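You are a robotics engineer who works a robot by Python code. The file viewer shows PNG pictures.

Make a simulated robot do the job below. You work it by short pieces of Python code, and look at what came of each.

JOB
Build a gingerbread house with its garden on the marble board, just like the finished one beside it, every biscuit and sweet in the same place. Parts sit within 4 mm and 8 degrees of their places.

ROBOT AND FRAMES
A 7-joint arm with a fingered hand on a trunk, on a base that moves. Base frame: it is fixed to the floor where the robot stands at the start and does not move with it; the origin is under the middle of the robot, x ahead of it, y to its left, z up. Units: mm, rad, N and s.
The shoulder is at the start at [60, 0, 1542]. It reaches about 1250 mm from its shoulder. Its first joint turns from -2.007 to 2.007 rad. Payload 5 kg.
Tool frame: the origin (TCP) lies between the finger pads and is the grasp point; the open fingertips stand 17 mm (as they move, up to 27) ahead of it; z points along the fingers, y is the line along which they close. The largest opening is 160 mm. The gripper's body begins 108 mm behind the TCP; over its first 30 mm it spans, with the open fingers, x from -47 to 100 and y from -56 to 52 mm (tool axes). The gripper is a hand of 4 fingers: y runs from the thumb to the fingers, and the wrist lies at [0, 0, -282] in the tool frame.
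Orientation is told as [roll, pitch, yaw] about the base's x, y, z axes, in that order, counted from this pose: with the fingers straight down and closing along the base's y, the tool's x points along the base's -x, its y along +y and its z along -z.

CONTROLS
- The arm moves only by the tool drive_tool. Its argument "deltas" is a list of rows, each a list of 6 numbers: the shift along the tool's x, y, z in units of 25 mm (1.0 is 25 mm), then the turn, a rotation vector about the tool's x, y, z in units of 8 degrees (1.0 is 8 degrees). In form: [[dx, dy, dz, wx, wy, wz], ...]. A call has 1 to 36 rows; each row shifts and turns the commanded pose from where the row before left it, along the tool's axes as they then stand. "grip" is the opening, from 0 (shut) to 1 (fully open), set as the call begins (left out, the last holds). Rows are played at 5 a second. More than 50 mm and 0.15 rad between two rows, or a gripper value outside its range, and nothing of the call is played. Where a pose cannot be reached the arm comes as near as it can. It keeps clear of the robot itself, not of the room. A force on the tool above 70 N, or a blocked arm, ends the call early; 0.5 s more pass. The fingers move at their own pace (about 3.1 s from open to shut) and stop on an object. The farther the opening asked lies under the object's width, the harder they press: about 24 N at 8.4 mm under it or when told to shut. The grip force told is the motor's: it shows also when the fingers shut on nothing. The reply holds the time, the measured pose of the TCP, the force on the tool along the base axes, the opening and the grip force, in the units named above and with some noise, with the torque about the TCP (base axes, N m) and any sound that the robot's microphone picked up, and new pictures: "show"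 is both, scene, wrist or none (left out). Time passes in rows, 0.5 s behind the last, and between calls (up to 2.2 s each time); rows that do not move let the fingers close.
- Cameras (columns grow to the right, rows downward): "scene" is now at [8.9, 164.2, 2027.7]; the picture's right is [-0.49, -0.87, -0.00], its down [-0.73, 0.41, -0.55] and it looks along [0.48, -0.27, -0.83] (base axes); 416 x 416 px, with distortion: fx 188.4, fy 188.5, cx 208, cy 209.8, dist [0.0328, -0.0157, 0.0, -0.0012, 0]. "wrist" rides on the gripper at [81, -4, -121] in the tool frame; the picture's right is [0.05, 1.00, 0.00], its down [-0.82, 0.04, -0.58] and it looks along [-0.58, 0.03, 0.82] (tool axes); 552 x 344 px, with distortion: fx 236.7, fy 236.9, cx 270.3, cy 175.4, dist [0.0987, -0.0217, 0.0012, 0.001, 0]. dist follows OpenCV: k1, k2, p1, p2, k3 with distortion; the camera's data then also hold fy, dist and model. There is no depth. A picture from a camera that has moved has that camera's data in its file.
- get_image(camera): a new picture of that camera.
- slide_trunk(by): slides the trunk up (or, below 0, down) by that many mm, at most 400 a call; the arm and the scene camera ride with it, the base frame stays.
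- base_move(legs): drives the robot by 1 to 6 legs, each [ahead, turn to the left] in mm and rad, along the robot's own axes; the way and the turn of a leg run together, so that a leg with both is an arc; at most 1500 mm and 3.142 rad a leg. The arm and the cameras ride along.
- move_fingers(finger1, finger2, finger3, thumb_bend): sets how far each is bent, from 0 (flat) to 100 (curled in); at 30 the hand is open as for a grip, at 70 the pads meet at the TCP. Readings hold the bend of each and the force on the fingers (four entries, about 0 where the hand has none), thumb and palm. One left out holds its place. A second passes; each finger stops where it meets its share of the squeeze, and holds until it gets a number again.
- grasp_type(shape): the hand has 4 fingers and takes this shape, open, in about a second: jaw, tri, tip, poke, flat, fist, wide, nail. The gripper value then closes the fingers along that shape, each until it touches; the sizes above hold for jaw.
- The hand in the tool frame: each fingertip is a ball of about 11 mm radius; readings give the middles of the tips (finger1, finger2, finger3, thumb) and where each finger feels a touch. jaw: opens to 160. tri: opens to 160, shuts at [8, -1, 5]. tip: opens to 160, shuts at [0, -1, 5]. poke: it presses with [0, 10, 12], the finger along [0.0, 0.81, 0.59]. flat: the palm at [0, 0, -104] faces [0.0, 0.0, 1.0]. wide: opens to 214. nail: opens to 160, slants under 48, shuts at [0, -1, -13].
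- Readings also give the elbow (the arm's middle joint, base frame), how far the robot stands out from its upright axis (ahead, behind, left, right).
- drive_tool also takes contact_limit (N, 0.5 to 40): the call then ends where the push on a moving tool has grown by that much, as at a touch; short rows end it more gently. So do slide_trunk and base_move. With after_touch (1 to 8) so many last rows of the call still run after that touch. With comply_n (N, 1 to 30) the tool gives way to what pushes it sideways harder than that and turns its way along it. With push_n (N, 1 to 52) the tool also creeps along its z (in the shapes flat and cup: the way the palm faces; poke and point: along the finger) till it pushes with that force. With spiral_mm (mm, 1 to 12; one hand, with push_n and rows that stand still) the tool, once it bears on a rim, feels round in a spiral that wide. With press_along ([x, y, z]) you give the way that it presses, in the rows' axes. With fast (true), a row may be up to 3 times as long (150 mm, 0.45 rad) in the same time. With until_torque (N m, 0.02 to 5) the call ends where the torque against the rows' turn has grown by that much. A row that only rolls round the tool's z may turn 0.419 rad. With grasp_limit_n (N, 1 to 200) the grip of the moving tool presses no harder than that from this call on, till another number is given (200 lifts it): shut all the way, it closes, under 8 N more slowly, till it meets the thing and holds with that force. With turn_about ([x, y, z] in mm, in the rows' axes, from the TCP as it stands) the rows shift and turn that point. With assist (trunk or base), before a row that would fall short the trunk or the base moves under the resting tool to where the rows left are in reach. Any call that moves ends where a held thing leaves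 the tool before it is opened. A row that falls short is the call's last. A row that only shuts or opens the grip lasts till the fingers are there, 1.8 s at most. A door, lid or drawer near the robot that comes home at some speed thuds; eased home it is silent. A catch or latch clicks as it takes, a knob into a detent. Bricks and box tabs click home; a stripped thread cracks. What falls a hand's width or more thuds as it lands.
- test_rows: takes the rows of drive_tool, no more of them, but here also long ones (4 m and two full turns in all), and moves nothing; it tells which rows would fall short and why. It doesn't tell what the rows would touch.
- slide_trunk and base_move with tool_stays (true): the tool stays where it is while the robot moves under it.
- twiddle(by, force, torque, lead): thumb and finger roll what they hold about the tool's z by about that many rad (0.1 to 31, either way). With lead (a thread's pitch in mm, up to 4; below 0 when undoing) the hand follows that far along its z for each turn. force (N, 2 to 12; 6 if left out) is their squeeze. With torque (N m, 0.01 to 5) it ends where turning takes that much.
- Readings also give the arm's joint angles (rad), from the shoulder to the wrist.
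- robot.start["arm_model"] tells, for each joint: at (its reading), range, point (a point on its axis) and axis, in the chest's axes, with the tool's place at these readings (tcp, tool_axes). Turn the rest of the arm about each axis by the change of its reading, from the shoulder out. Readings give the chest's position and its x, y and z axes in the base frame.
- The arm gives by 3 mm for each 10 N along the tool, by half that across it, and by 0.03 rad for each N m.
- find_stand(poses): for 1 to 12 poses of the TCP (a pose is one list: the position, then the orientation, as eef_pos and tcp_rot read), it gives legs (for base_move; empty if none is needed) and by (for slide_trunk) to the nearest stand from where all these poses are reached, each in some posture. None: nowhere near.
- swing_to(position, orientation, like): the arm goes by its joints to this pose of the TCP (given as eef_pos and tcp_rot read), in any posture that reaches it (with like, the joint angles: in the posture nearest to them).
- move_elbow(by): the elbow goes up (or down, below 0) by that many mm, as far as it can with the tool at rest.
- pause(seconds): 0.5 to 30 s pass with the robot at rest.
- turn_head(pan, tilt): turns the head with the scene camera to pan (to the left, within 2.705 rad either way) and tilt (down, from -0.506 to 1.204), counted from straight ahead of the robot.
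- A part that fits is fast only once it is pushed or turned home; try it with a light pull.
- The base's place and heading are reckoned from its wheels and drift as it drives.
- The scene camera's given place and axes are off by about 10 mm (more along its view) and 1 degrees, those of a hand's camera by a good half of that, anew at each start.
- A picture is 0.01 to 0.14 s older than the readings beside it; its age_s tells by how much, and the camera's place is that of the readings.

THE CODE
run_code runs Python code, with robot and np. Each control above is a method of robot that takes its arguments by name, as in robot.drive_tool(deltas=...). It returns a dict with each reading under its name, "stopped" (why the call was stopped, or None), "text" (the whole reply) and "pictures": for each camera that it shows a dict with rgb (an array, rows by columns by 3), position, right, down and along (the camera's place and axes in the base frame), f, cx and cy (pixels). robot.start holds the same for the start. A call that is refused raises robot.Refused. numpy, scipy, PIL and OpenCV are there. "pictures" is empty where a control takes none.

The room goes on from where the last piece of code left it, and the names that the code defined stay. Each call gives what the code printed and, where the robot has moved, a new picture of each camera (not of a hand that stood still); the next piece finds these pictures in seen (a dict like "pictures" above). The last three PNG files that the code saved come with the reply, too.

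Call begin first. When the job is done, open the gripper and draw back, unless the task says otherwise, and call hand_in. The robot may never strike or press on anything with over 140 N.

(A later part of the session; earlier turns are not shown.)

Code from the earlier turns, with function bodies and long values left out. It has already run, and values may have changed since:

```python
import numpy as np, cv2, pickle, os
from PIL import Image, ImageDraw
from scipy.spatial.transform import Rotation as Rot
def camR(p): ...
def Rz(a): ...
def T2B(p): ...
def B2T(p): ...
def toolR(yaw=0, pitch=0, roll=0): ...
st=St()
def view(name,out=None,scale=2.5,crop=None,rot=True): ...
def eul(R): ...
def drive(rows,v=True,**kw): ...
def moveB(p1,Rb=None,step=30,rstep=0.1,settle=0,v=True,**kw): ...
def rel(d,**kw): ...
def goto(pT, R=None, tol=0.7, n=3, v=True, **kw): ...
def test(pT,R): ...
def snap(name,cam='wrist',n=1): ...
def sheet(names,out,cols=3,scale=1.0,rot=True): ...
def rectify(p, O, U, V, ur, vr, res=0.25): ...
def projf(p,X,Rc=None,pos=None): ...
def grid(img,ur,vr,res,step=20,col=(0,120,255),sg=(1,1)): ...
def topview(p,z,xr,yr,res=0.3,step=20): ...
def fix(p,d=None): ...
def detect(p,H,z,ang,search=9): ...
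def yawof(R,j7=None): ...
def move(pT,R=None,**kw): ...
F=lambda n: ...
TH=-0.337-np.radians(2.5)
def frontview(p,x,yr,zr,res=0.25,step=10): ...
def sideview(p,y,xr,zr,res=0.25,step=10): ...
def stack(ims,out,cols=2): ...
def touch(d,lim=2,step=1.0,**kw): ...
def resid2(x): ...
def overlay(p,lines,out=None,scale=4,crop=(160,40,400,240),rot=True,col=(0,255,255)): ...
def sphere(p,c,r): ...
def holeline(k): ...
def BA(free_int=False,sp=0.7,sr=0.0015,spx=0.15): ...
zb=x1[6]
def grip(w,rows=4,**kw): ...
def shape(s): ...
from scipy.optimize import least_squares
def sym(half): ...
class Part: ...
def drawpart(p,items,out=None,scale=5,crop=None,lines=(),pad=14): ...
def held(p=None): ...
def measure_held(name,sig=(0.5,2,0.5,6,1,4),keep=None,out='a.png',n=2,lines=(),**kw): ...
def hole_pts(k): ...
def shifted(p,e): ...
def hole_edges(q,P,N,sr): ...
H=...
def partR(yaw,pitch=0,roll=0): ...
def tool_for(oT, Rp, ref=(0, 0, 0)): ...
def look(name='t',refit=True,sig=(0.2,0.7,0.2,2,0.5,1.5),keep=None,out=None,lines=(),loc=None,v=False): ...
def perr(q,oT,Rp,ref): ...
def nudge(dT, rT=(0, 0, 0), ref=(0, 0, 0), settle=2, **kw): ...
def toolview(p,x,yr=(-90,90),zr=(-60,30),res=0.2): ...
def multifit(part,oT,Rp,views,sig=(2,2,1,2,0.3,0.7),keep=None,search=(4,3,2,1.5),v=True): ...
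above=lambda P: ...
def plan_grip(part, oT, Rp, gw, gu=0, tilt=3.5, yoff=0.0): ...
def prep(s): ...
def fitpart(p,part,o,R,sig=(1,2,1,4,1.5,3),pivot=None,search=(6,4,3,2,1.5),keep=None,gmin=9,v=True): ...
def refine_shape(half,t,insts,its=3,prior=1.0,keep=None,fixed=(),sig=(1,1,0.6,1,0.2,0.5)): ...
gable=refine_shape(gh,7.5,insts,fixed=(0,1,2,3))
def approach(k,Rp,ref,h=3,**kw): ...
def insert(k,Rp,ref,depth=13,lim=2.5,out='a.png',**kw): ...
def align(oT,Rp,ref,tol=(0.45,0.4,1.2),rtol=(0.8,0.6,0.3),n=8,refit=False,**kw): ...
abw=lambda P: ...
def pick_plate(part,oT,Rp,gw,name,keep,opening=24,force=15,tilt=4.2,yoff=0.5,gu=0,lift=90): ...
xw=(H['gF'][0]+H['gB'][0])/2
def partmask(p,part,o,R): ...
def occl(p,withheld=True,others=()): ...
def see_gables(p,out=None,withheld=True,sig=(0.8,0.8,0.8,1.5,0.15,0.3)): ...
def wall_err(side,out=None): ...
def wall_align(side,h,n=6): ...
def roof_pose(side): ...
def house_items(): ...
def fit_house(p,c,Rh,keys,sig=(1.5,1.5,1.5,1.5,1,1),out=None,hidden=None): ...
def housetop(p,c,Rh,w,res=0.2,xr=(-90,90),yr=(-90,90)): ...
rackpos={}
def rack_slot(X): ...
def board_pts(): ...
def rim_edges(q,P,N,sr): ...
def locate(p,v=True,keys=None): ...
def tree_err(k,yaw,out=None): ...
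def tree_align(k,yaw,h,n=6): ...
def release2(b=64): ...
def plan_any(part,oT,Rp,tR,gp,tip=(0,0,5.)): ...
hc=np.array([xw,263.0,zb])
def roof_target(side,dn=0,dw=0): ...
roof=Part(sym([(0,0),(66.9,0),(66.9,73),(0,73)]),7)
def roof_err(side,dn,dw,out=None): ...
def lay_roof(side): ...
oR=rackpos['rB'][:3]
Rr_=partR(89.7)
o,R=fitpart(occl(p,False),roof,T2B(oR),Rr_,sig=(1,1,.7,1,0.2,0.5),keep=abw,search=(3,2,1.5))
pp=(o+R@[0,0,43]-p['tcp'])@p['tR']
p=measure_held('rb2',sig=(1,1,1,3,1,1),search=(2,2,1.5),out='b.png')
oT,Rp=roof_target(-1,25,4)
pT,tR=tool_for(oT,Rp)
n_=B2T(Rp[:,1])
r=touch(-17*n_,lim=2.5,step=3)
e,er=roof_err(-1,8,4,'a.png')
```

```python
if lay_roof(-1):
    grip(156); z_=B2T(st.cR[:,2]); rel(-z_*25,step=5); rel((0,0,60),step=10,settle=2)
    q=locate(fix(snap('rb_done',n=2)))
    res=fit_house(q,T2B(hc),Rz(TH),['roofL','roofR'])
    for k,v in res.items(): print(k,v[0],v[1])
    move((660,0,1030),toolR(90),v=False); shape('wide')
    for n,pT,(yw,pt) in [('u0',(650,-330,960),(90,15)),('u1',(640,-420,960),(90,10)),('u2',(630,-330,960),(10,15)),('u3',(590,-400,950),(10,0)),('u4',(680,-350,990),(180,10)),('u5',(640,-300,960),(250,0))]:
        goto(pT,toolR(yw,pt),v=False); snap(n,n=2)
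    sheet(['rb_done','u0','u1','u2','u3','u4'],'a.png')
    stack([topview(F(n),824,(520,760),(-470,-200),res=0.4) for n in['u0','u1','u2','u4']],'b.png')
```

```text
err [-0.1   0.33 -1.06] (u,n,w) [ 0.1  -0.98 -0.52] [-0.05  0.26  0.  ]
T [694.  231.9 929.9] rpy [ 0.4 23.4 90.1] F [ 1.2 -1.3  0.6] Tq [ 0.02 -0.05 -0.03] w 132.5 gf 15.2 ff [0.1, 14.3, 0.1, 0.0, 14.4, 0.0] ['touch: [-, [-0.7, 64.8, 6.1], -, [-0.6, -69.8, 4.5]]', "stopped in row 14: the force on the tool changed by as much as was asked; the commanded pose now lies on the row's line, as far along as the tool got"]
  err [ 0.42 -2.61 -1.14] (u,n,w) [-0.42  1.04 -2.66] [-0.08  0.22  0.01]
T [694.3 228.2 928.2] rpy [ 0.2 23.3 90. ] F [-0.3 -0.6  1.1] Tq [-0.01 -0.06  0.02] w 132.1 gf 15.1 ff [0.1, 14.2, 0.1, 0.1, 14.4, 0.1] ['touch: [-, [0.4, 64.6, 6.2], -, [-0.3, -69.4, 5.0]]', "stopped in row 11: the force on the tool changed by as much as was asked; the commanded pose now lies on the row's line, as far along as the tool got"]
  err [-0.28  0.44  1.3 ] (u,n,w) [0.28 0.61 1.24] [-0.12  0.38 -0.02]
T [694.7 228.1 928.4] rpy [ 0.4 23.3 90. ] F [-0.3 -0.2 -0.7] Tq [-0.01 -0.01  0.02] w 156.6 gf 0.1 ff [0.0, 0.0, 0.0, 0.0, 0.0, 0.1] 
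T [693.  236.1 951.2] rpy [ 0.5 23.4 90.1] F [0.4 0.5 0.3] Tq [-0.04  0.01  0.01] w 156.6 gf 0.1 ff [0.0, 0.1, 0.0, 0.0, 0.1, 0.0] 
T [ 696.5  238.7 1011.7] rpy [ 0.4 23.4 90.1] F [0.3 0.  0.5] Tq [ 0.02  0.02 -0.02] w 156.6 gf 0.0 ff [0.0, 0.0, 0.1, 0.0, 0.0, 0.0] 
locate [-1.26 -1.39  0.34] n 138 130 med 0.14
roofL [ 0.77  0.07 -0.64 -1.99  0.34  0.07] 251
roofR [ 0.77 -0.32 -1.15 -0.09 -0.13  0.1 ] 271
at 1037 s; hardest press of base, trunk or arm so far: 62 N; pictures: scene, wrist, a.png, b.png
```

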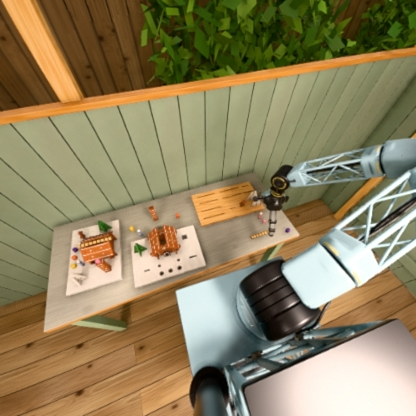

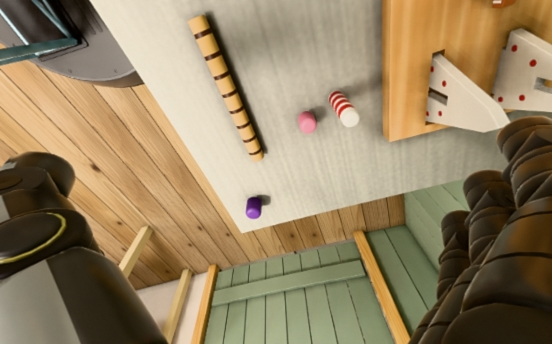

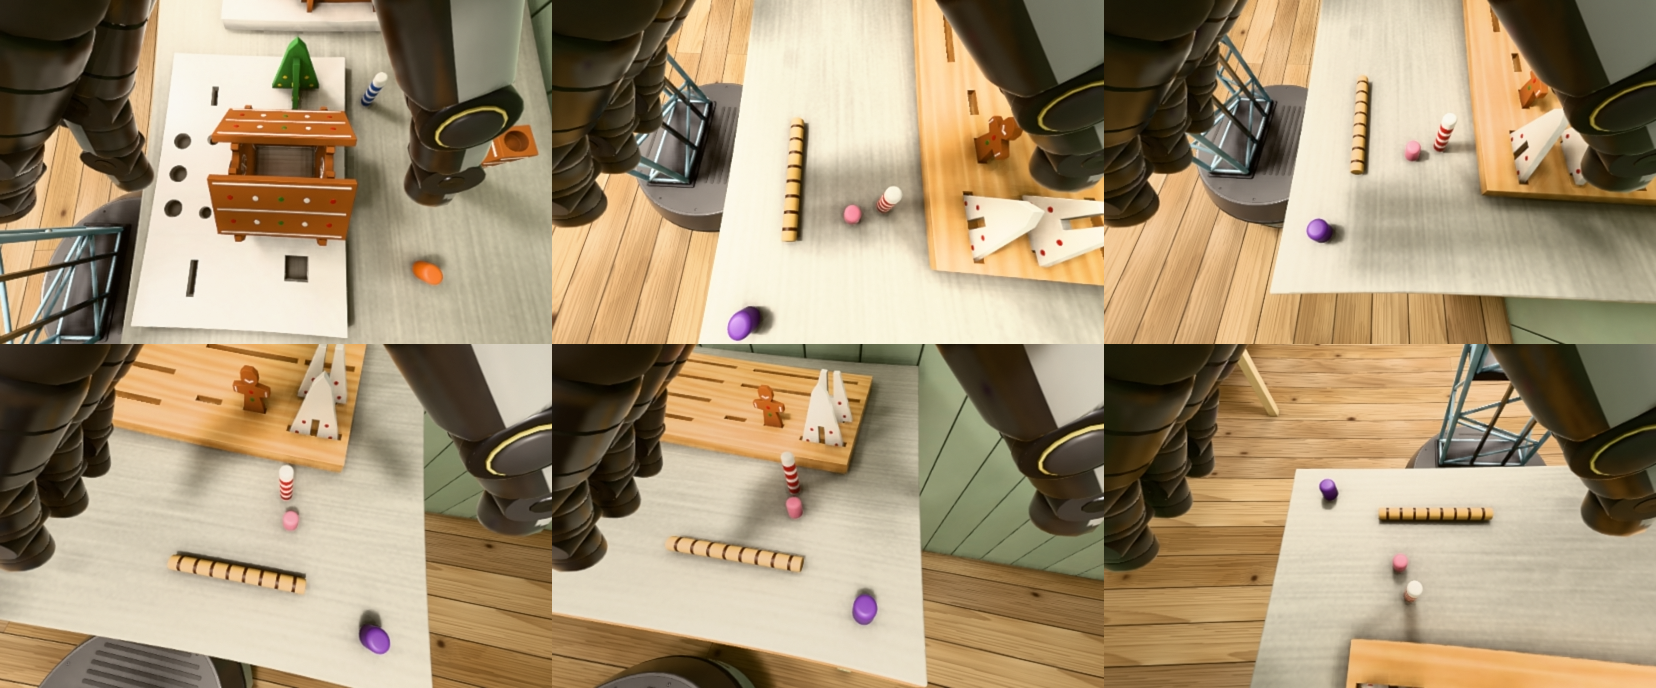

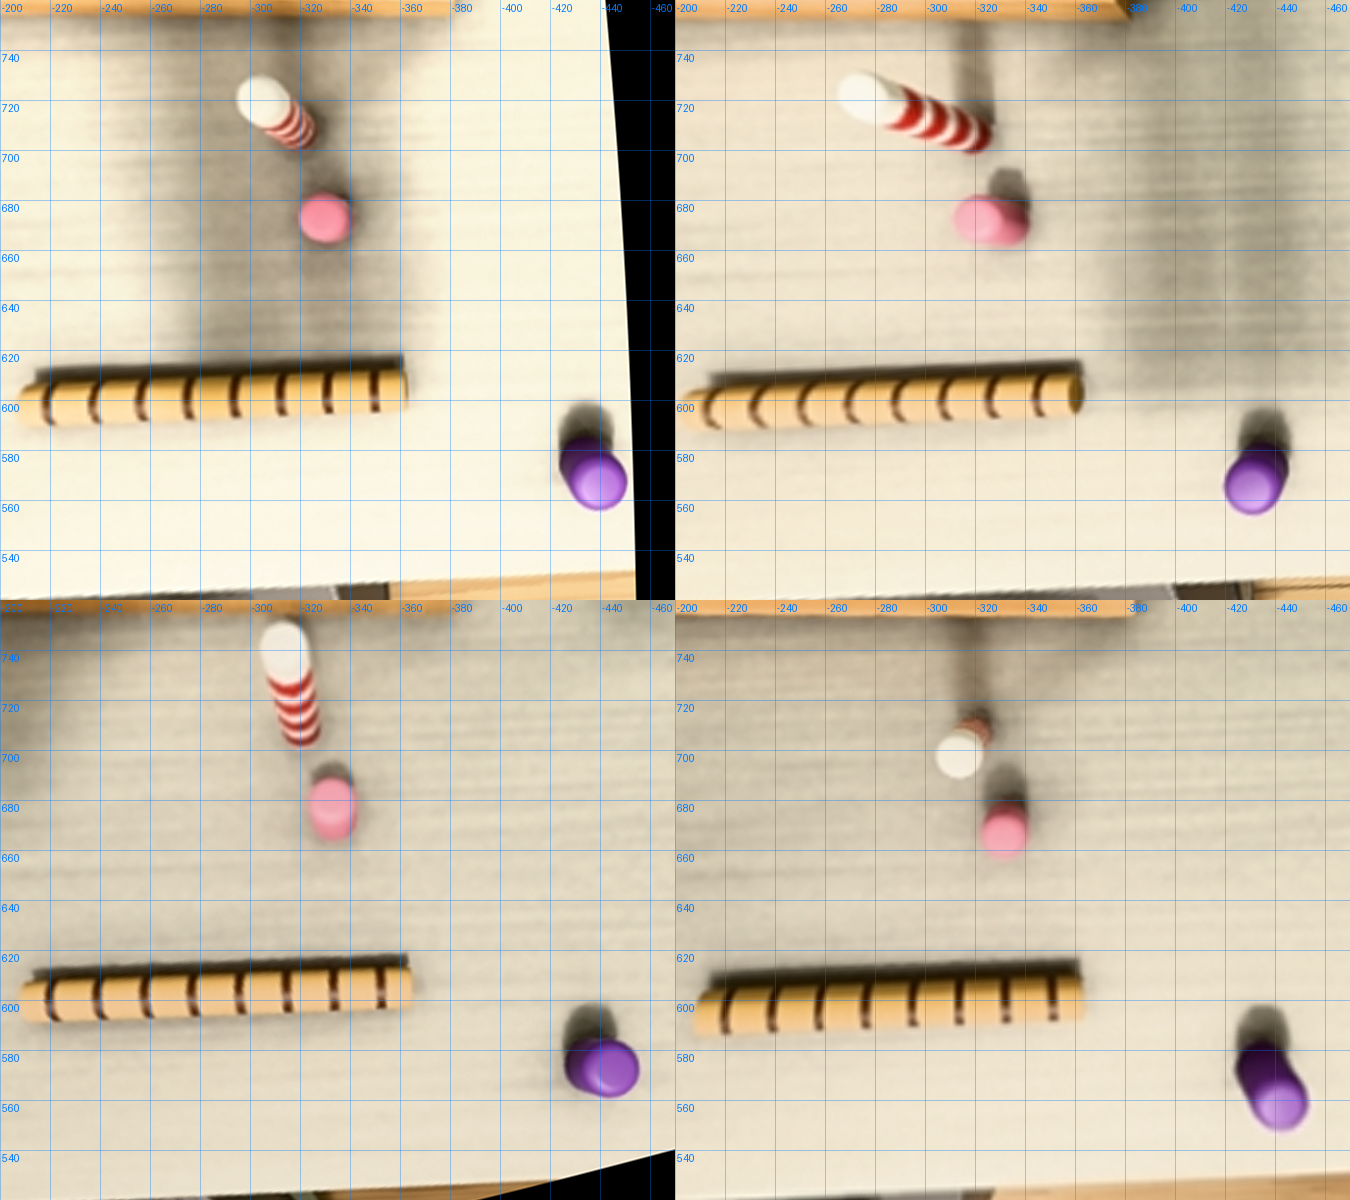

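```python
lib7 = r'''
from scipy.spatial import ConvexHull
def cylpts(r,L,f=1.5,n=48,fb=None):
    fb=f if fb is None else fb
    a=np.linspace(0,2*np.pi,n,endpoint=False); pr=[]
    for t in np.radians([0,30,60,90]): pr+=[(r-fb+fb*np.cos(t),fb-fb*np.sin(t)),(r-f+f*np.cos(t),L-f+f*np.sin(t))]
    return np.vstack([np.c_[q*np.cos(a),q*np.sin(a),np.full(n,z)] for q,z in pr])
def sil(p,W,step=2.0):
    Y=(W-p['position'])@camR(p); h=ConvexHull(Y[:,:2]/Y[:,2:]).vertices; uv=projf(p,W[h]); I=[];J=[];Fr=[]
    seg=np.linalg.norm(np.roll(uv,-1,0)-uv,axis=1); cum=np.r_[0,np.cumsum(seg)]
    for s_ in np.arange(0.5,cum[-1],step):
        k=min(np.searchsorted(cum,s_,side='right')-1,len(h)-1); I.append(h[k]);J.append(h[(k+1)%len(h)]);Fr.append((s_-cum[k])/max(seg[k],1e-6))
    I,J,Fr=np.array(I),np.array(J),np.array(Fr)[:,None]
    P=W[I]*(1-Fr)+W[J]*Fr; u=projf(p,P); t=projf(p,P+(W[J]-W[I])/np.linalg.norm(W[J]-W[I],axis=1,keepdims=True)*.3)-u; t/=np.linalg.norm(t,axis=1,keepdims=True)+1e-9
    nn=np.c_[t[:,1],-t[:,0]]
    if ((u-u.mean(0))*nn).sum()<0: nn=-nn
    return I,J,Fr,u,nn
def feat(p):
    f=p['rgb'].astype(np.float32); s=f.sum(2,keepdims=True)+40
    return np.concatenate([f/s*420,f.mean(2,keepdims=True)*0.35],2)
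def find_edges(p,u,nn,sr,gmin=4):
    ss=np.arange(-sr-.75,sr+.76,.25); G=u[:,None]+nn[:,None]*ss[None,:,None]
    if 'feat' not in p: p['feat']=feat(p)
    I=cv2.remap(p['feat'],G[...,0].astype(np.float32),G[...,1].astype(np.float32),cv2.INTER_CUBIC,borderMode=cv2.BORDER_REPLICATE)
    Ir=cv2.remap(p['rgb'].astype(np.float32),G[...,0].astype(np.float32),G[...,1].astype(np.float32),cv2.INTER_CUBIC,borderMode=cv2.BORDER_REPLICATE)
    g=np.linalg.norm(I[:,4:]-I[:,:-4],axis=2) if sr>2.2 else np.linalg.norm(Ir[:,4:]-Ir[:,:-4],axis=2)*.5
    s2=ss[2:-2]; off=np.zeros(len(u)); w=np.zeros(len(u))
    for i in range(len(u)):
        if not(3<u[i,0]<548 and 3<u[i,1]<340): continue
        if p.get('mask') is not None and p['mask'][int(u[i,1]+.5),int(u[i,0]+.5)]: continue
        gi=g[i]; pk=np.nonzero((gi[1:-1]>=gi[:-2])&(gi[1:-1]>=gi[2:])&(gi[1:-1]>gmin))[0]+1
        if not len(pk): continue
        j=pk[(gi[pk]*np.exp(-.5*(s2[pk]/sr)**2)).argmax()]; a,b,c=gi[j-1:j+2]
        off[i]=s2[j]+.25*np.clip(.5*(a-c)/(a-2*b+c-1e-6),-1,1); w[i]=np.sqrt(min(b,30)/30)
    return off,w
def fitconvex(ps,fn,x0,sig,search=(6,4,3,2,1.5),vnoise=0.7,keep=None,out=None,v=True,scale=6):
    # fn(x) -> points in the base frame
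    x0=np.array(x0,float); sig=np.array(sig,float); n=len(x0); z=np.r_[x0,np.zeros(3*len(ps))]
    for sr in search:
        W=fn(z[:n]); D=[]
        for k,p in enumerate(ps):
            Wk=W+z[n+3*k:n+3*k+3]*vnoise; I,J,Fr,u,nn=sil(p,Wk); off,w=find_edges(p,u,nn,sr)
            if keep is not None: w=w*keep(Wk[I]*(1-Fr)+Wk[J]*Fr)
            D.append((I,J,Fr,u+nn*off[:,None],nn,w,off))
        cs=max(sr/2,0.7)
        def rs(z):
            W=fn(z[:n]); r=[]
            for k,(p,(I,J,Fr,tg,nn,w,_)) in enumerate(zip(ps,D)):
                e=((projf(p,W[I]*(1-Fr)+W[J]*Fr+z[n+3*k:n+3*k+3]*vnoise)-tg)*nn).sum(1)/.5
                r.append(0.7*w*np.sign(e)*np.sqrt(np.log1p(e*e/cs**2))*cs)
            return np.r_[np.concatenate(r),(z[:n]-x0)/sig,z[n:]]
        so=least_squares(rs,z); z=so.x
    if v: print('fit',z[:n],'sd',np.sqrt(np.diag(np.linalg.inv(so.jac.T@so.jac)))[:n],'med',np.median(np.concatenate([np.abs(d[6][d[5]>0]) for d in D])).round(2))
    ims=[]
    for k,p in enumerate(ps):
        u=sil(p,fn(z[:n])+z[n+3*k:n+3*k+3]*vnoise)[3]; lo=np.maximum(u.min(0)-10,0).astype(int); hi=np.minimum(u.max(0)+10,(552,344)).astype(int)
        if (hi<=lo).any(): continue
        im=Image.fromarray(p['rgb']).crop((*lo,*hi)); im=im.resize((im.width*scale,im.height*scale),Image.BICUBIC); d=ImageDraw.Draw(im)
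        for q in (u+.5-lo)*scale-.5: d.ellipse([q[0]-1,q[1]-1,q[0]+1,q[1]+1],fill=(0,255,255))
        ims.append(im.rotate(180))
    st.ims=ims
    if out: stack(ims,out,cols=min(len(ims),6))
    return z[:n]
def standing(x,f=2.5): return (cylpts(x[3],x[4],f,fb=min(f,1.5))+x[:3])@Rz(TH).T
def lying(x): return ((cylpts(x[4],x[5],1.0)-[0,0,x[5]/2])@(Rz(np.radians(x[3]))@Rot.from_euler('y',90,degrees=True).as_matrix()).T+x[:3])@Rz(TH).T
'''
open('lib7.py','w').write(lib7); exec(lib7)
us=[occl(F('u%d'%i),False) for i in range(6)]; S_={}; allim=[]
for k,x0 in dict(purple=(574,-434,824.3,10.5,26),pink=(672,-332,824.3,9,22),red=(708,-319,824.3,7.2,58)).items():
    S_[k]=fitconvex(us,standing,x0,(3,3,2,1,4)); allim+=st.ims
stack(allim,'a.png',cols=6)
S_['roll']=fitconvex(us,lying,(602,-286,832,92,8,150),(3,3,2,2,.5,4),scale=3); stack(st.ims,'b.png',cols=3)
```

```text
fit [ 573.36 -434.92  823.2    10.68   25.14] sd [0.36 0.36 1.21 0.1  1.19] med 0.09
fit [ 671.55 -333.02  822.75    8.91   23.47] sd [0.36 0.35 0.94 0.15 0.95] med 0.19
fit [ 706.89 -319.78  830.1     6.71   57.02] sd [0.37 0.34 0.91 0.11 0.88] med 0.52
fit [ 601.27 -288.44  829.86   92.18    7.78  149.7 ] sd [0.31 0.37 0.77 0.06 0.05 0.49] med 0.21
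at 1037 s; hardest press of base, trunk or arm so far: 62 N; pictures: a.png, b.png
```

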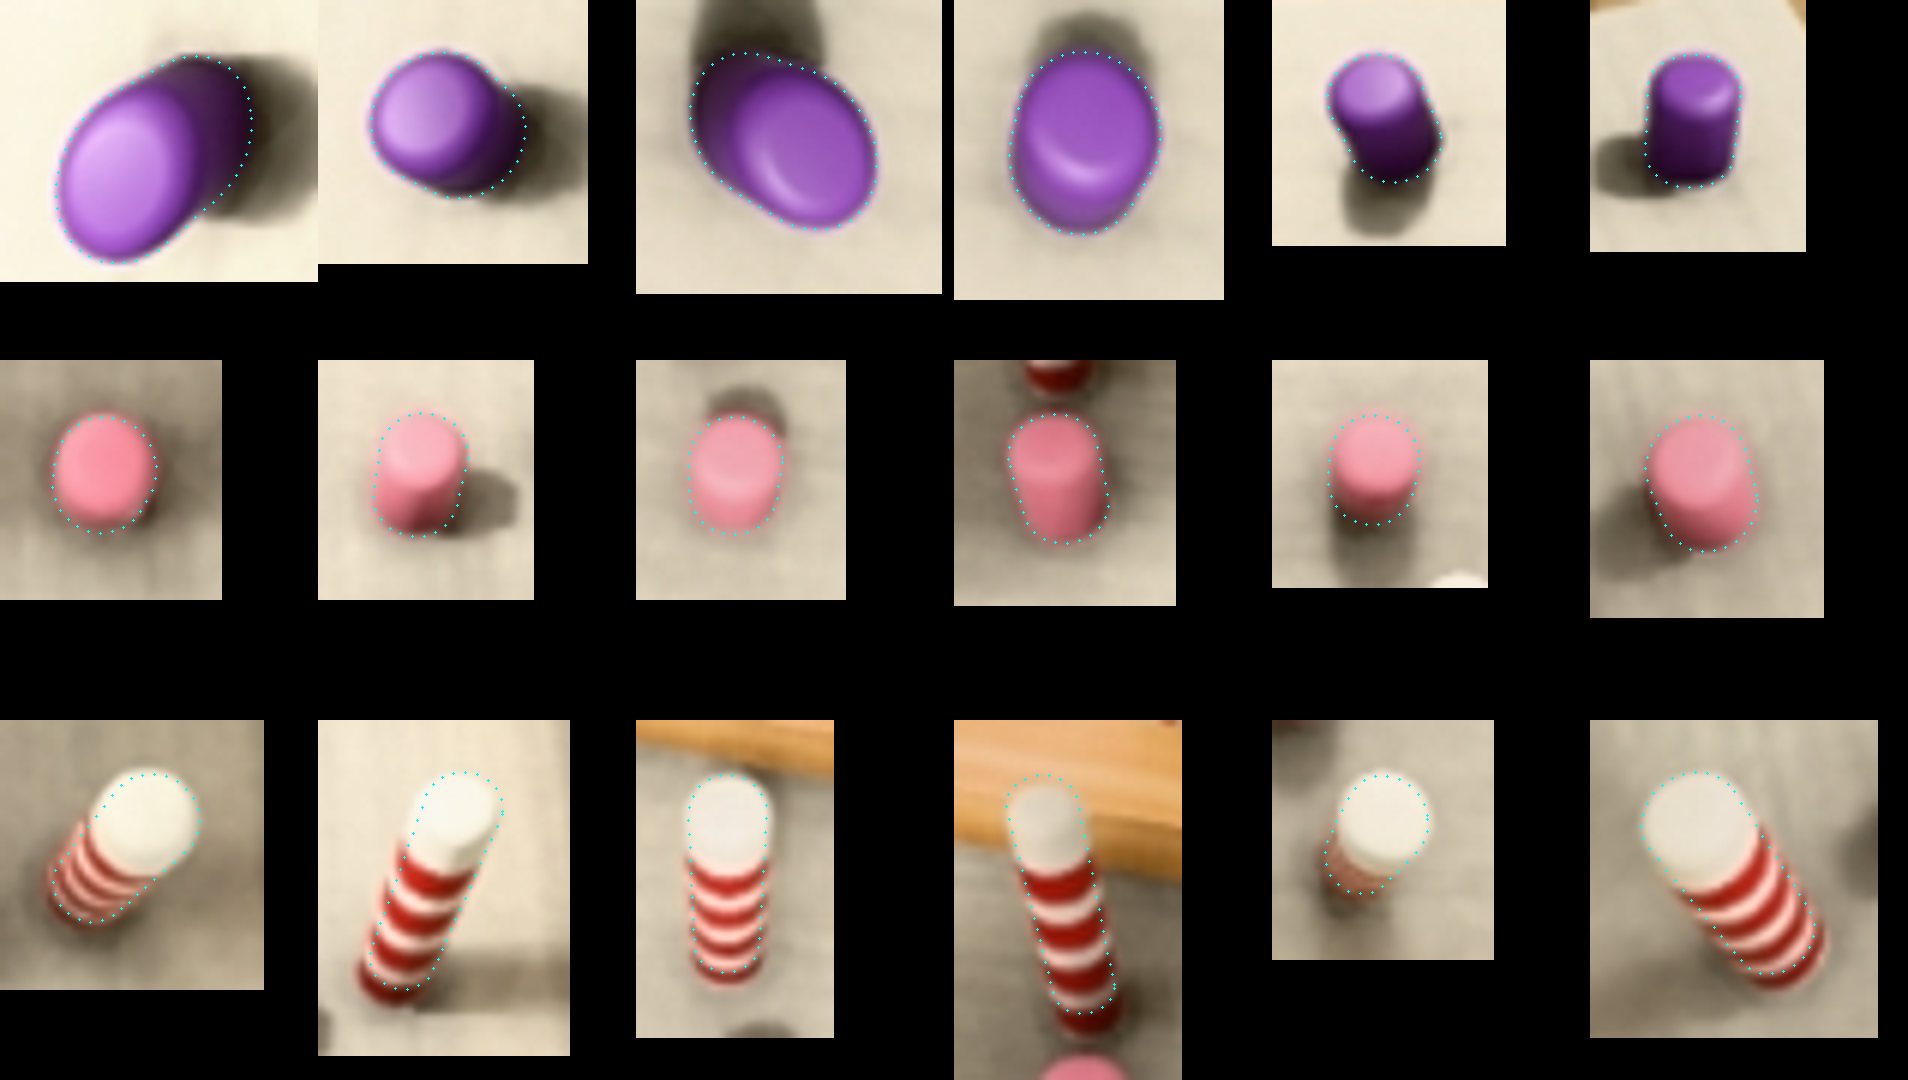

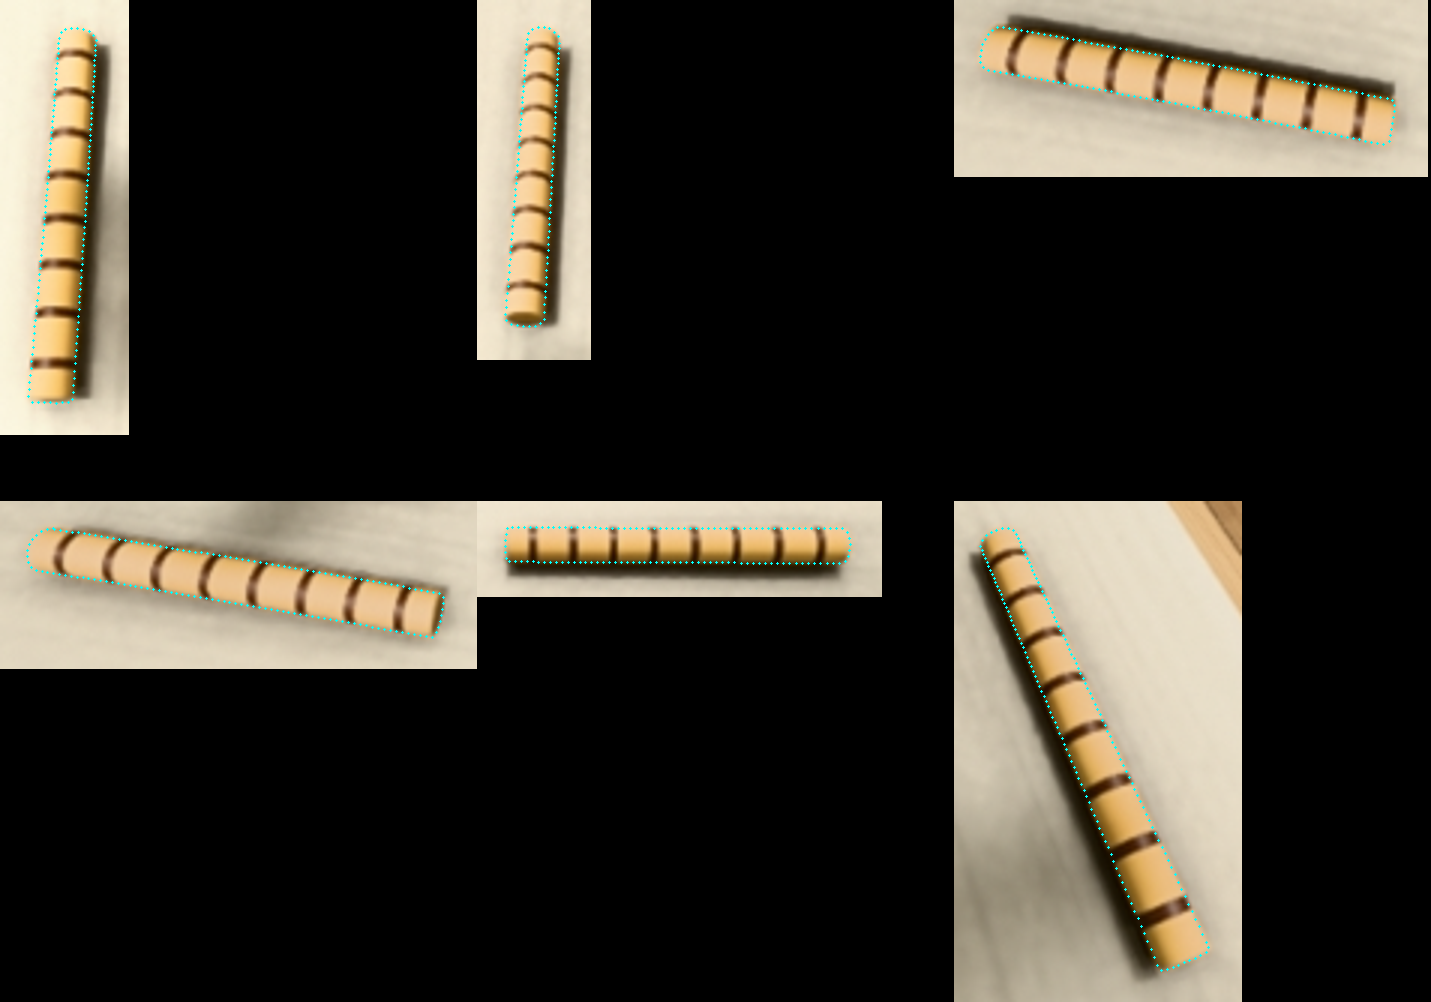

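```python
zt=822.3
move((620,-290,980),toolR(130),v=False); move((601,-288,960),toolR(2.2),v=False); shape('tip'); grip(160)
xr=S_['roll']; tR=toolR(xr[3]-90)
goto((xr[0],xr[1],870),tR)
def roll_in_tool(name,x0,sig=(1.5,1.5,0.4,1,.1,.2),out='a.png'):
    p=occl(fix(snap(name,n=2)),False); x=fitconvex([p],lying,x0,sig,vnoise=0.01,scale=4,out=out,search=(4,3,2,1.5))
    print('in tool',(T2B(x[:3])-p['tcp'])@p['tR']); return x,p
x,p=roll_in_tool('ro0',(xr[0],xr[1],830.2,xr[3],7.8,149.8))
d=x[:2]-B2T(p['tcp'])[:2]; print(d)
rel((d[0],d[1],-15),step=4,settle=2)
x,p=roll_in_tool('ro1',(xr[0],xr[1],830.2,xr[3],7.8,149.8))
```

```text
T [ 602.3 -287.9  961.9] rpy [-0.2 -0.1  2.3] F [-0.   0.2 -0.3] Tq [-0.    0.01 -0.02] w 159.6 gf 0.1 ff [0.0, 0.0, 0.0, 0.0, 0.0, 0.0] 
T [ 601.8 -288.8  869.8] rpy [-0.2 -0.1  2.2] F [ 0.2 -0.1 -0.3] Tq [ 0.02 -0.01  0.  ] w 159.6 gf 0.0 ff [0.0, 0.0, 0.0, 0.0, 0.0, 0.1] 
fit [ 601.09 -288.8   830.04   92.19    7.69  149.78] sd [0.17 0.24 0.32 0.09 0.06 0.19] med 0.39
in tool [ 0.8   0.13 39.78]
[-0.71  0.  ]
T [ 598.4 -288.4  853.5] rpy [-0.2 -0.2  2.3] F [ 0.4 -0.1 -0.1] Tq [-0.06  0.04 -0.02] w 159.6 gf 0.1 ff [0.0, 0.0, 0.0, 0.1, 0.0, 0.0] 
fit [ 600.34 -288.18  829.95   92.46    7.67  149.77] sd [0.17 0.19 0.28 0.08 0.05 0.19] med 0.35
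in tool [-1.85  0.2  23.51]
at 1053 s; hardest press of base, trunk or arm so far: 62 N; pictures: scene, wrist, a.png
```

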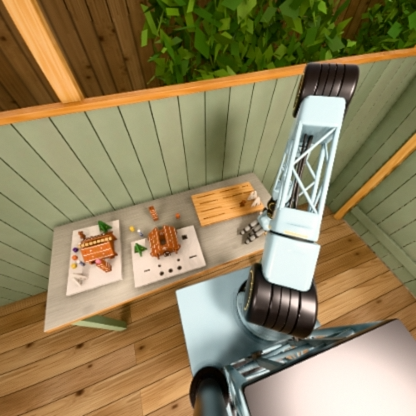

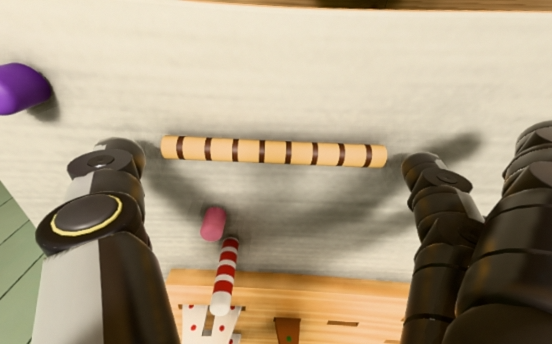

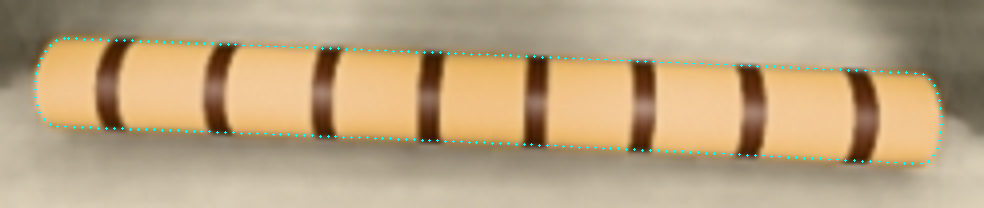

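```python
rel((1.8,0,-5),step=3,settle=2,v=False)
r=touch((0,0,-12),lim=2,step=0.8); print(r['fingertips'])
rel((0,0,0.8),settle=2)
x,p=roll_in_tool('ro2',(x[0],x[1],830.2,x[3],7.8,149.8))
t_=(T2B(x[:3])-p['tcp'])@p['tR']
if abs(t_[0])>0.8:
    rel((-t_[0]*.8,0,0),settle=2); x,p=roll_in_tool('ro2',(x[0],x[1],830.2,x[3],7.8,149.8))
```

```text
T [ 601.6 -287.9  835.7] rpy [-0.1 -0.1  2.2] F [-0.7 -0.3  1.5] Tq [ 0.02  0.02 -0.01] w 159.5 gf 0.1 ff [0.1, 0.9, 0.0, 0.1, 0.4, 0.0] ['touch: [-, [0.3, 90.9, 16.1], -, [0.6, -92.8, 15.5]]']
[[30.1, 125.5, -15.1], [-0.3, 90.9, 5.9], [-29.3, 123.6, -14.9], [0.1, -92.6, 4.9]]
T [ 601.9 -287.7  836.7] rpy [-0.1 -0.1  2.2] F [0.1 0.1 0. ] Tq [ 0.02 -0.06  0.02] w 159.0 gf 0.1 ff [0.0, 0.0, 0.0, 0.0, 0.0, 0.0] 
fit [ 601.42 -287.35  829.48   92.28    7.7   149.65] sd [0.15 0.13 0.23 0.07 0.05 0.19] med 0.29
in tool [0.5  0.36 7.24]
at 1059 s; hardest press of base, trunk or arm so far: 62 N; pictures: scene, wrist, a.png
```

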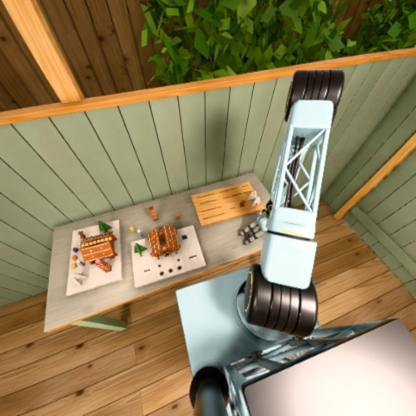

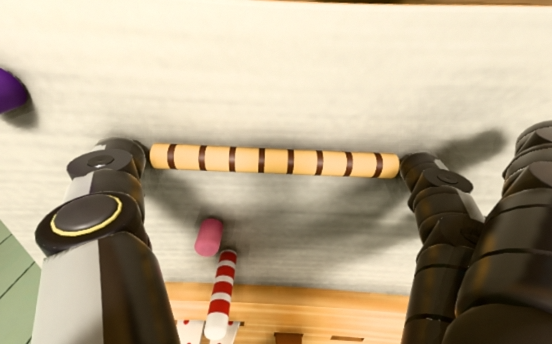

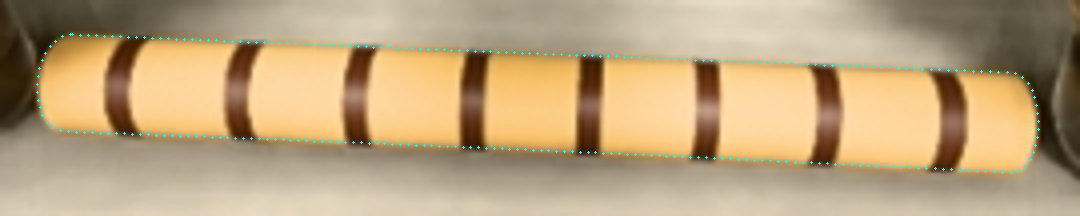

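```python
zt=820.5
rel((0,0,1.0),settle=2,v=False)
r=grip(0,grasp_limit_n=10); print(r['fingertips'])
rel((0,0,12),step=3,settle=2)
x,p=roll_in_tool('ro3',tuple(B2T(st.p+st.R@[0.5,0,8.5]))+(x[3],7.75,149.8),sig=(1.5,1.5,1.5,1,.1,.15))
```

```text
T [ 601.2 -288.2  838. ] rpy [-0.1  0.3  2.1] F [ 0.  -0.2  0.2] Tq [ 0.    0.02 -0.01] w 146.9 gf 10.2 ff [0.0, 9.5, 0.0, 0.1, 9.6, 0.1] ['touch: [-, [0.2, 73.9, 4.7], -, [0.7, -76.1, 3.5]]']
[[30.3, 95.4, 5.5], [-0.8, 81.9, 7.4], [-29.8, 93.9, 3.8], [0.3, -86.1, 4.7]]
T [ 599.9 -288.4  849.7] rpy [-0.1  0.3  2.2] F [ 0.1  0.  -0.1] Tq [0.   0.   0.02] w 147.2 gf 10.1 ff [0.1, 9.6, 0.0, 0.0, 9.4, 0.1] ['touch: [-, [0.3, 74.3, 5.3], -, [-0.1, -76.1, 3.0]]']
fit [ 600.16 -289.2   840.35   92.17    7.86  149.78] sd [0.26 0.25 0.43 0.08 0.05 0.15] med 0.3
in tool [-0.27 -0.76  9.32]
at 1064 s; hardest press of base, trunk or arm so far: 62 N; pictures: scene, wrist, a.png
```

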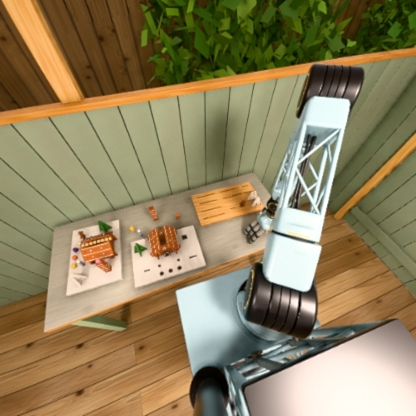

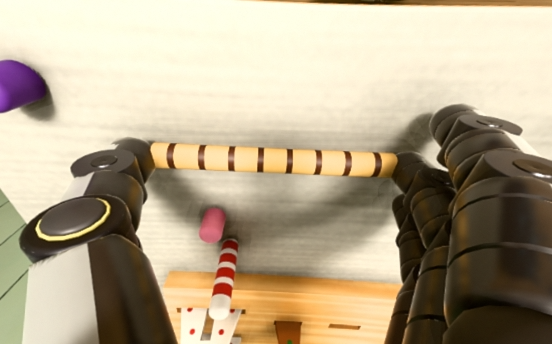

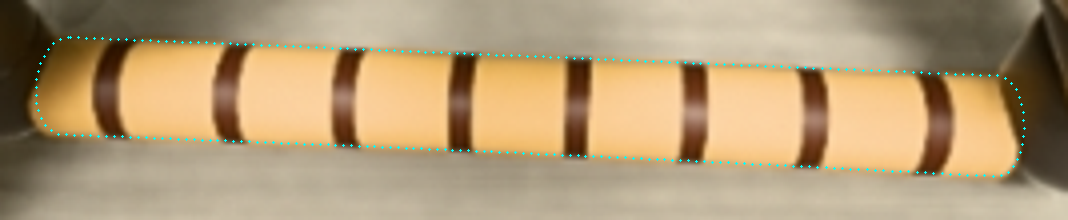

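```python
ro=np.array([-0.27,-0.9,9.3])
rel((0,0,150),step=15,v=False); move((640,-60,1010),toolR(90),step=15,rstep=0.06,v=False); move((xw,263,1010),toolR(90),step=15,v=False)
goto((xw-0.9,263,975),toolR(90),step=8)
def roll_err(out=None):
    p=occl(fix(snap('t',n=2)),False); q=locate(p,v=False); q['mask']=p['mask']
    c=B2T(q['tcp']+q['tR']@ro); d=B2T(q['tR'][:,1])
    x=fitconvex([q],lying,tuple(c)+(np.degrees(np.arctan(d[1]/d[0])),7.85,149.8),(.5,.5,.3,.5,.05,.1),vnoise=0.01,scale=4,search=(3,2,1.5),v=False)
    e=np.array([xw,263.0,zb+102.4])-x[:3]; print('  roll',x,'in tool',(T2B(x[:3])-q['tcp'])@q['tR'],'err',e)
    if out: drawpart(q,[(gable,T2B(H[k][:2]+(zb,)),partR(90)) for k in('gF','gB')],out,scale=4)
    return e,x[3]
e,a=roll_err('a.png')
```

```text
T [695.7 261.6 974.5] rpy [ 0.1 -0.1 90.1] F [ 0.1 -0.4 -0.1] Tq [ 0.    0.   -0.02] w 147.8 gf 10.3 ff [0.0, 8.8, 0.0, 0.0, 8.7, 0.1] ['touch: [-, [0.1, 74.6, 5.1], -, [0.1, -76.0, 2.9]]']
  roll [696.24 262.   966.14   0.02   7.88 149.8 ] in tool [ 0.1  -0.84  9.27] err [ -1.29   1.   -23.34]
at 1081 s; hardest press of base, trunk or arm so far: 62 N; pictures: scene, wrist, a.png
```

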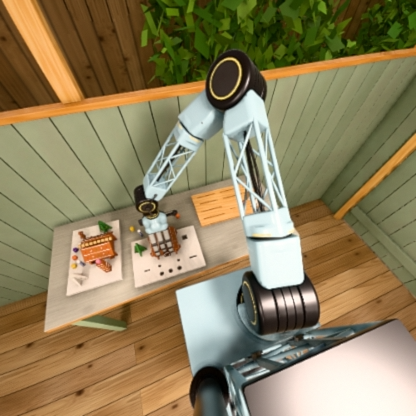

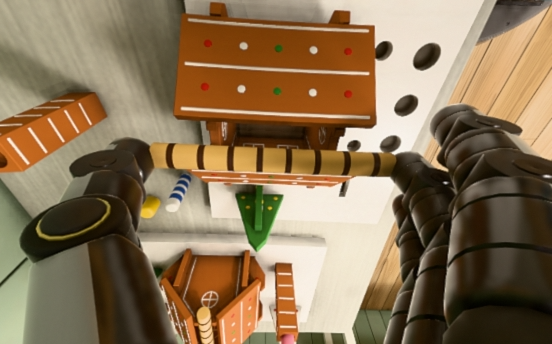

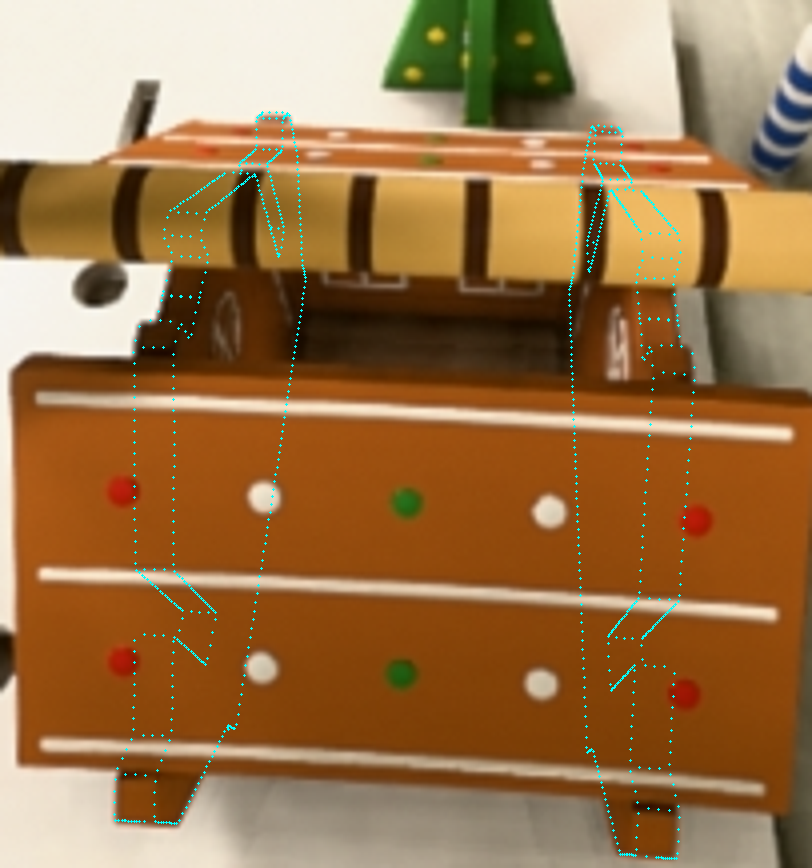

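```python
rel((e[0]*.8,e[1]*.8,-14),step=3,settle=2,v=False)
for i in range(5):
    e,a=roll_err()
    if abs(e[0])<0.7 and abs(e[1])<0.4: break
    rel((e[0]*.55,e[1]*.55,0),settle=2,v=False)
r=touch((0,0,-12),lim=2,step=0.8); e,a=roll_err()
if abs(e[2])<2:
    grip(160); rel((0,0,30),step=5); rel((0,0,30),step=10,settle=2,v=False)
    q=locate(fix(snap('ro_done',n=2))); x=fitconvex([occl(q,False)],lying,(xw,263,zb+102.4,0,7.85,149.8),(2,1,1,1,.05,.1),vnoise=0.01,scale=4,out='b.png')
    view('ro_done','a.png',scale=2.5)
```

```text
roll [695.97 263.86 952.82   0.07   7.9  149.81] in tool [ 0.05 -0.73  9.18] err [ -1.02  -0.86 -10.02]
  roll [694.67 263.27 952.71   0.08   7.9  149.81] in tool [ 0.06 -0.75  9.19] err [ 0.28 -0.27 -9.91]
T [694.1 263.  952.7] rpy [ 0.1 -0.2 90.1] F [ 0.6 -0.6  1.1] Tq [-0.01 -0.07  0.04] w 147.8 gf 9.9 ff [0.0, 8.8, 0.0, 0.0, 8.8, 0.0] ['touch: [-, [0.5, 74.3, 5.6], -, [-0.7, -76.1, 3.0]]', "stopped in row 14: the force on the tool changed by as much as was asked; the commanded pose now lies on the row's line, as far along as the tool got"]
  roll [694.56 262.58 942.86   0.09   7.91 149.81] in tool [ 0.09 -0.53  9.15] err [ 0.39  0.42 -0.07]
T [694.1 263.1 952.6] rpy [ 0.1 -0.2 90.1] F [-0.2 -0.1  0.3] Tq [0.02 0.01 0.  ] w 159.9 gf 0.1 ff [0.1, 0.1, 0.0, 0.0, 0.0, 0.1] 
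T [693.  262.6 982.6] rpy [-0.1 -0.2 89.7] F [-0.3  0.6 -0.3] Tq [-0.03 -0.04  0.04] w 159.9 gf 0.0 ff [0.0, 0.0, 0.0, 0.1, 0.0, 0.0] 
locate [-0.03 -0.13  0.21] n 97 69 med 0.11
fit [694.09 262.79 942.75   0.19   7.88 149.79] sd [0.18 0.18 0.4  0.08 0.04 0.1 ] med 0.18
at 1092 s; hardest press of base, trunk or arm so far: 62 N; pictures: scene, wrist, b.png, a.png
```

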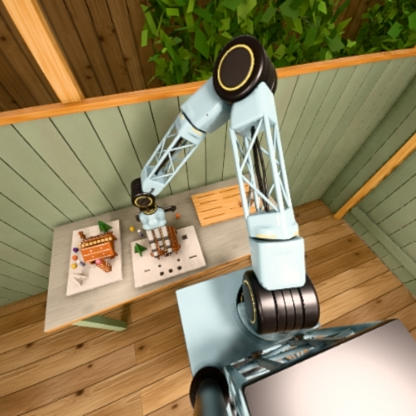

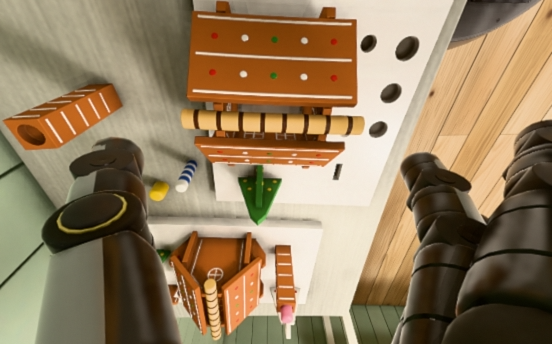

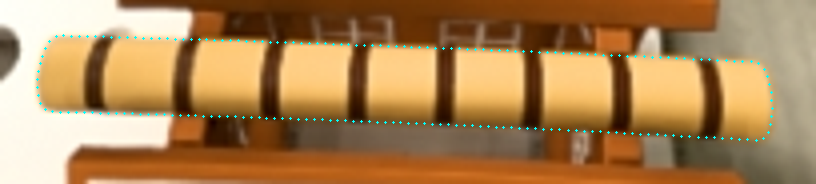

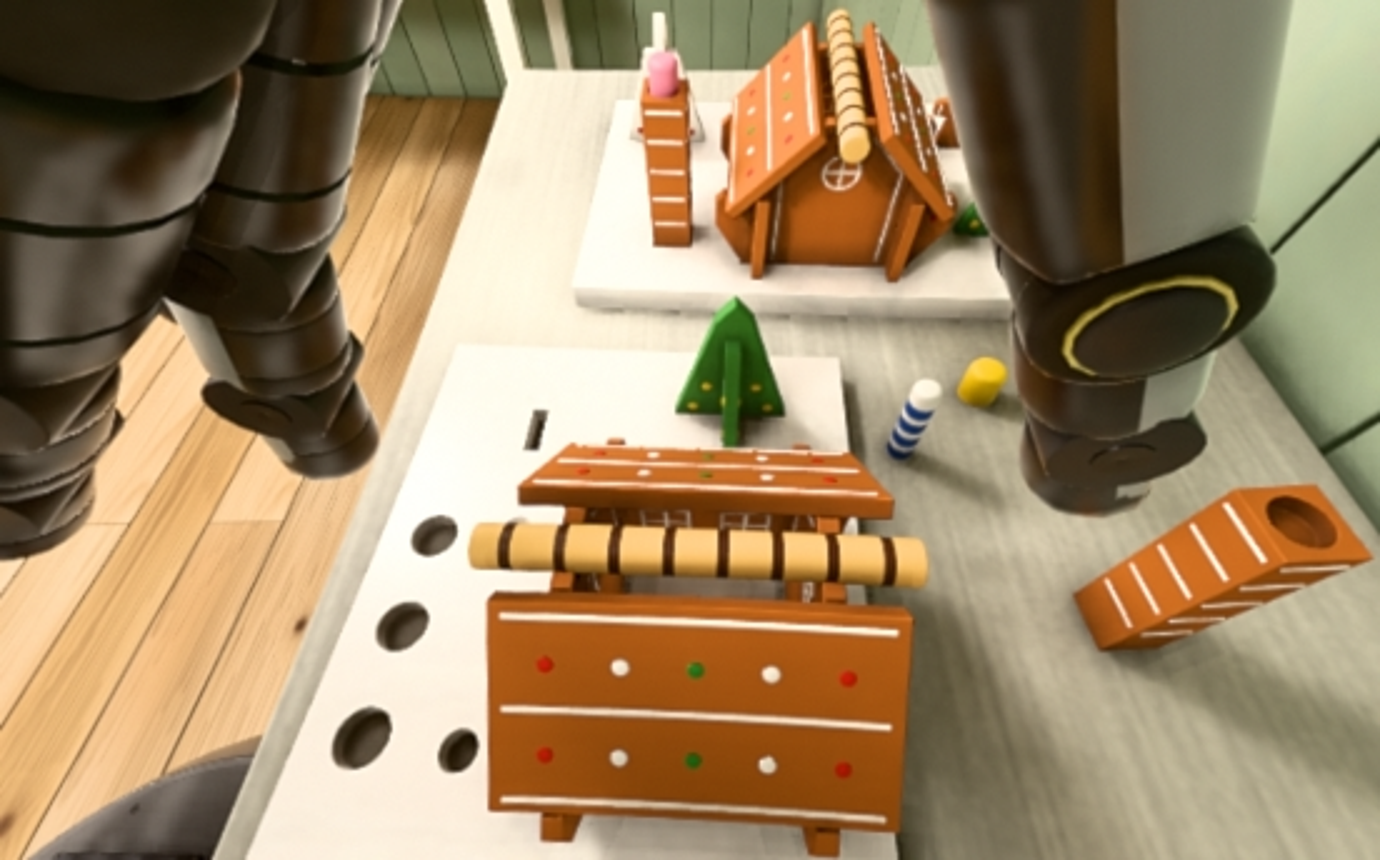

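```python
move((800,200,1040),toolR(90),v=False); shape('wide')
for n,pT,(yw,pt) in [('v0',(870,130,1020),(90,5)),('v1',(870,330,1020),(90,10)),('v2',(820,380,1020),(10,5)),('v3',(820,200,1020),(10,5)),('v4',(920,200,1030),(180,15)),('v5',(900,370,1030),(180,15)),('v6',(870,400,1030),(270,10))]:
    goto(pT,toolR(yw,pt),v=False); snap(n,n=2)
sheet(['v0','v1','v2','v3','v4','v5'],'a.png')
stack([topview(F(n),zt,(780,960),(120,470),res=0.45) for n in['v0','v1','v3','v5']],'b.png')
```

```text
at 1126 s; hardest press of base, trunk or arm so far: 62 N; pictures: scene, wrist, a.png, b.png
```

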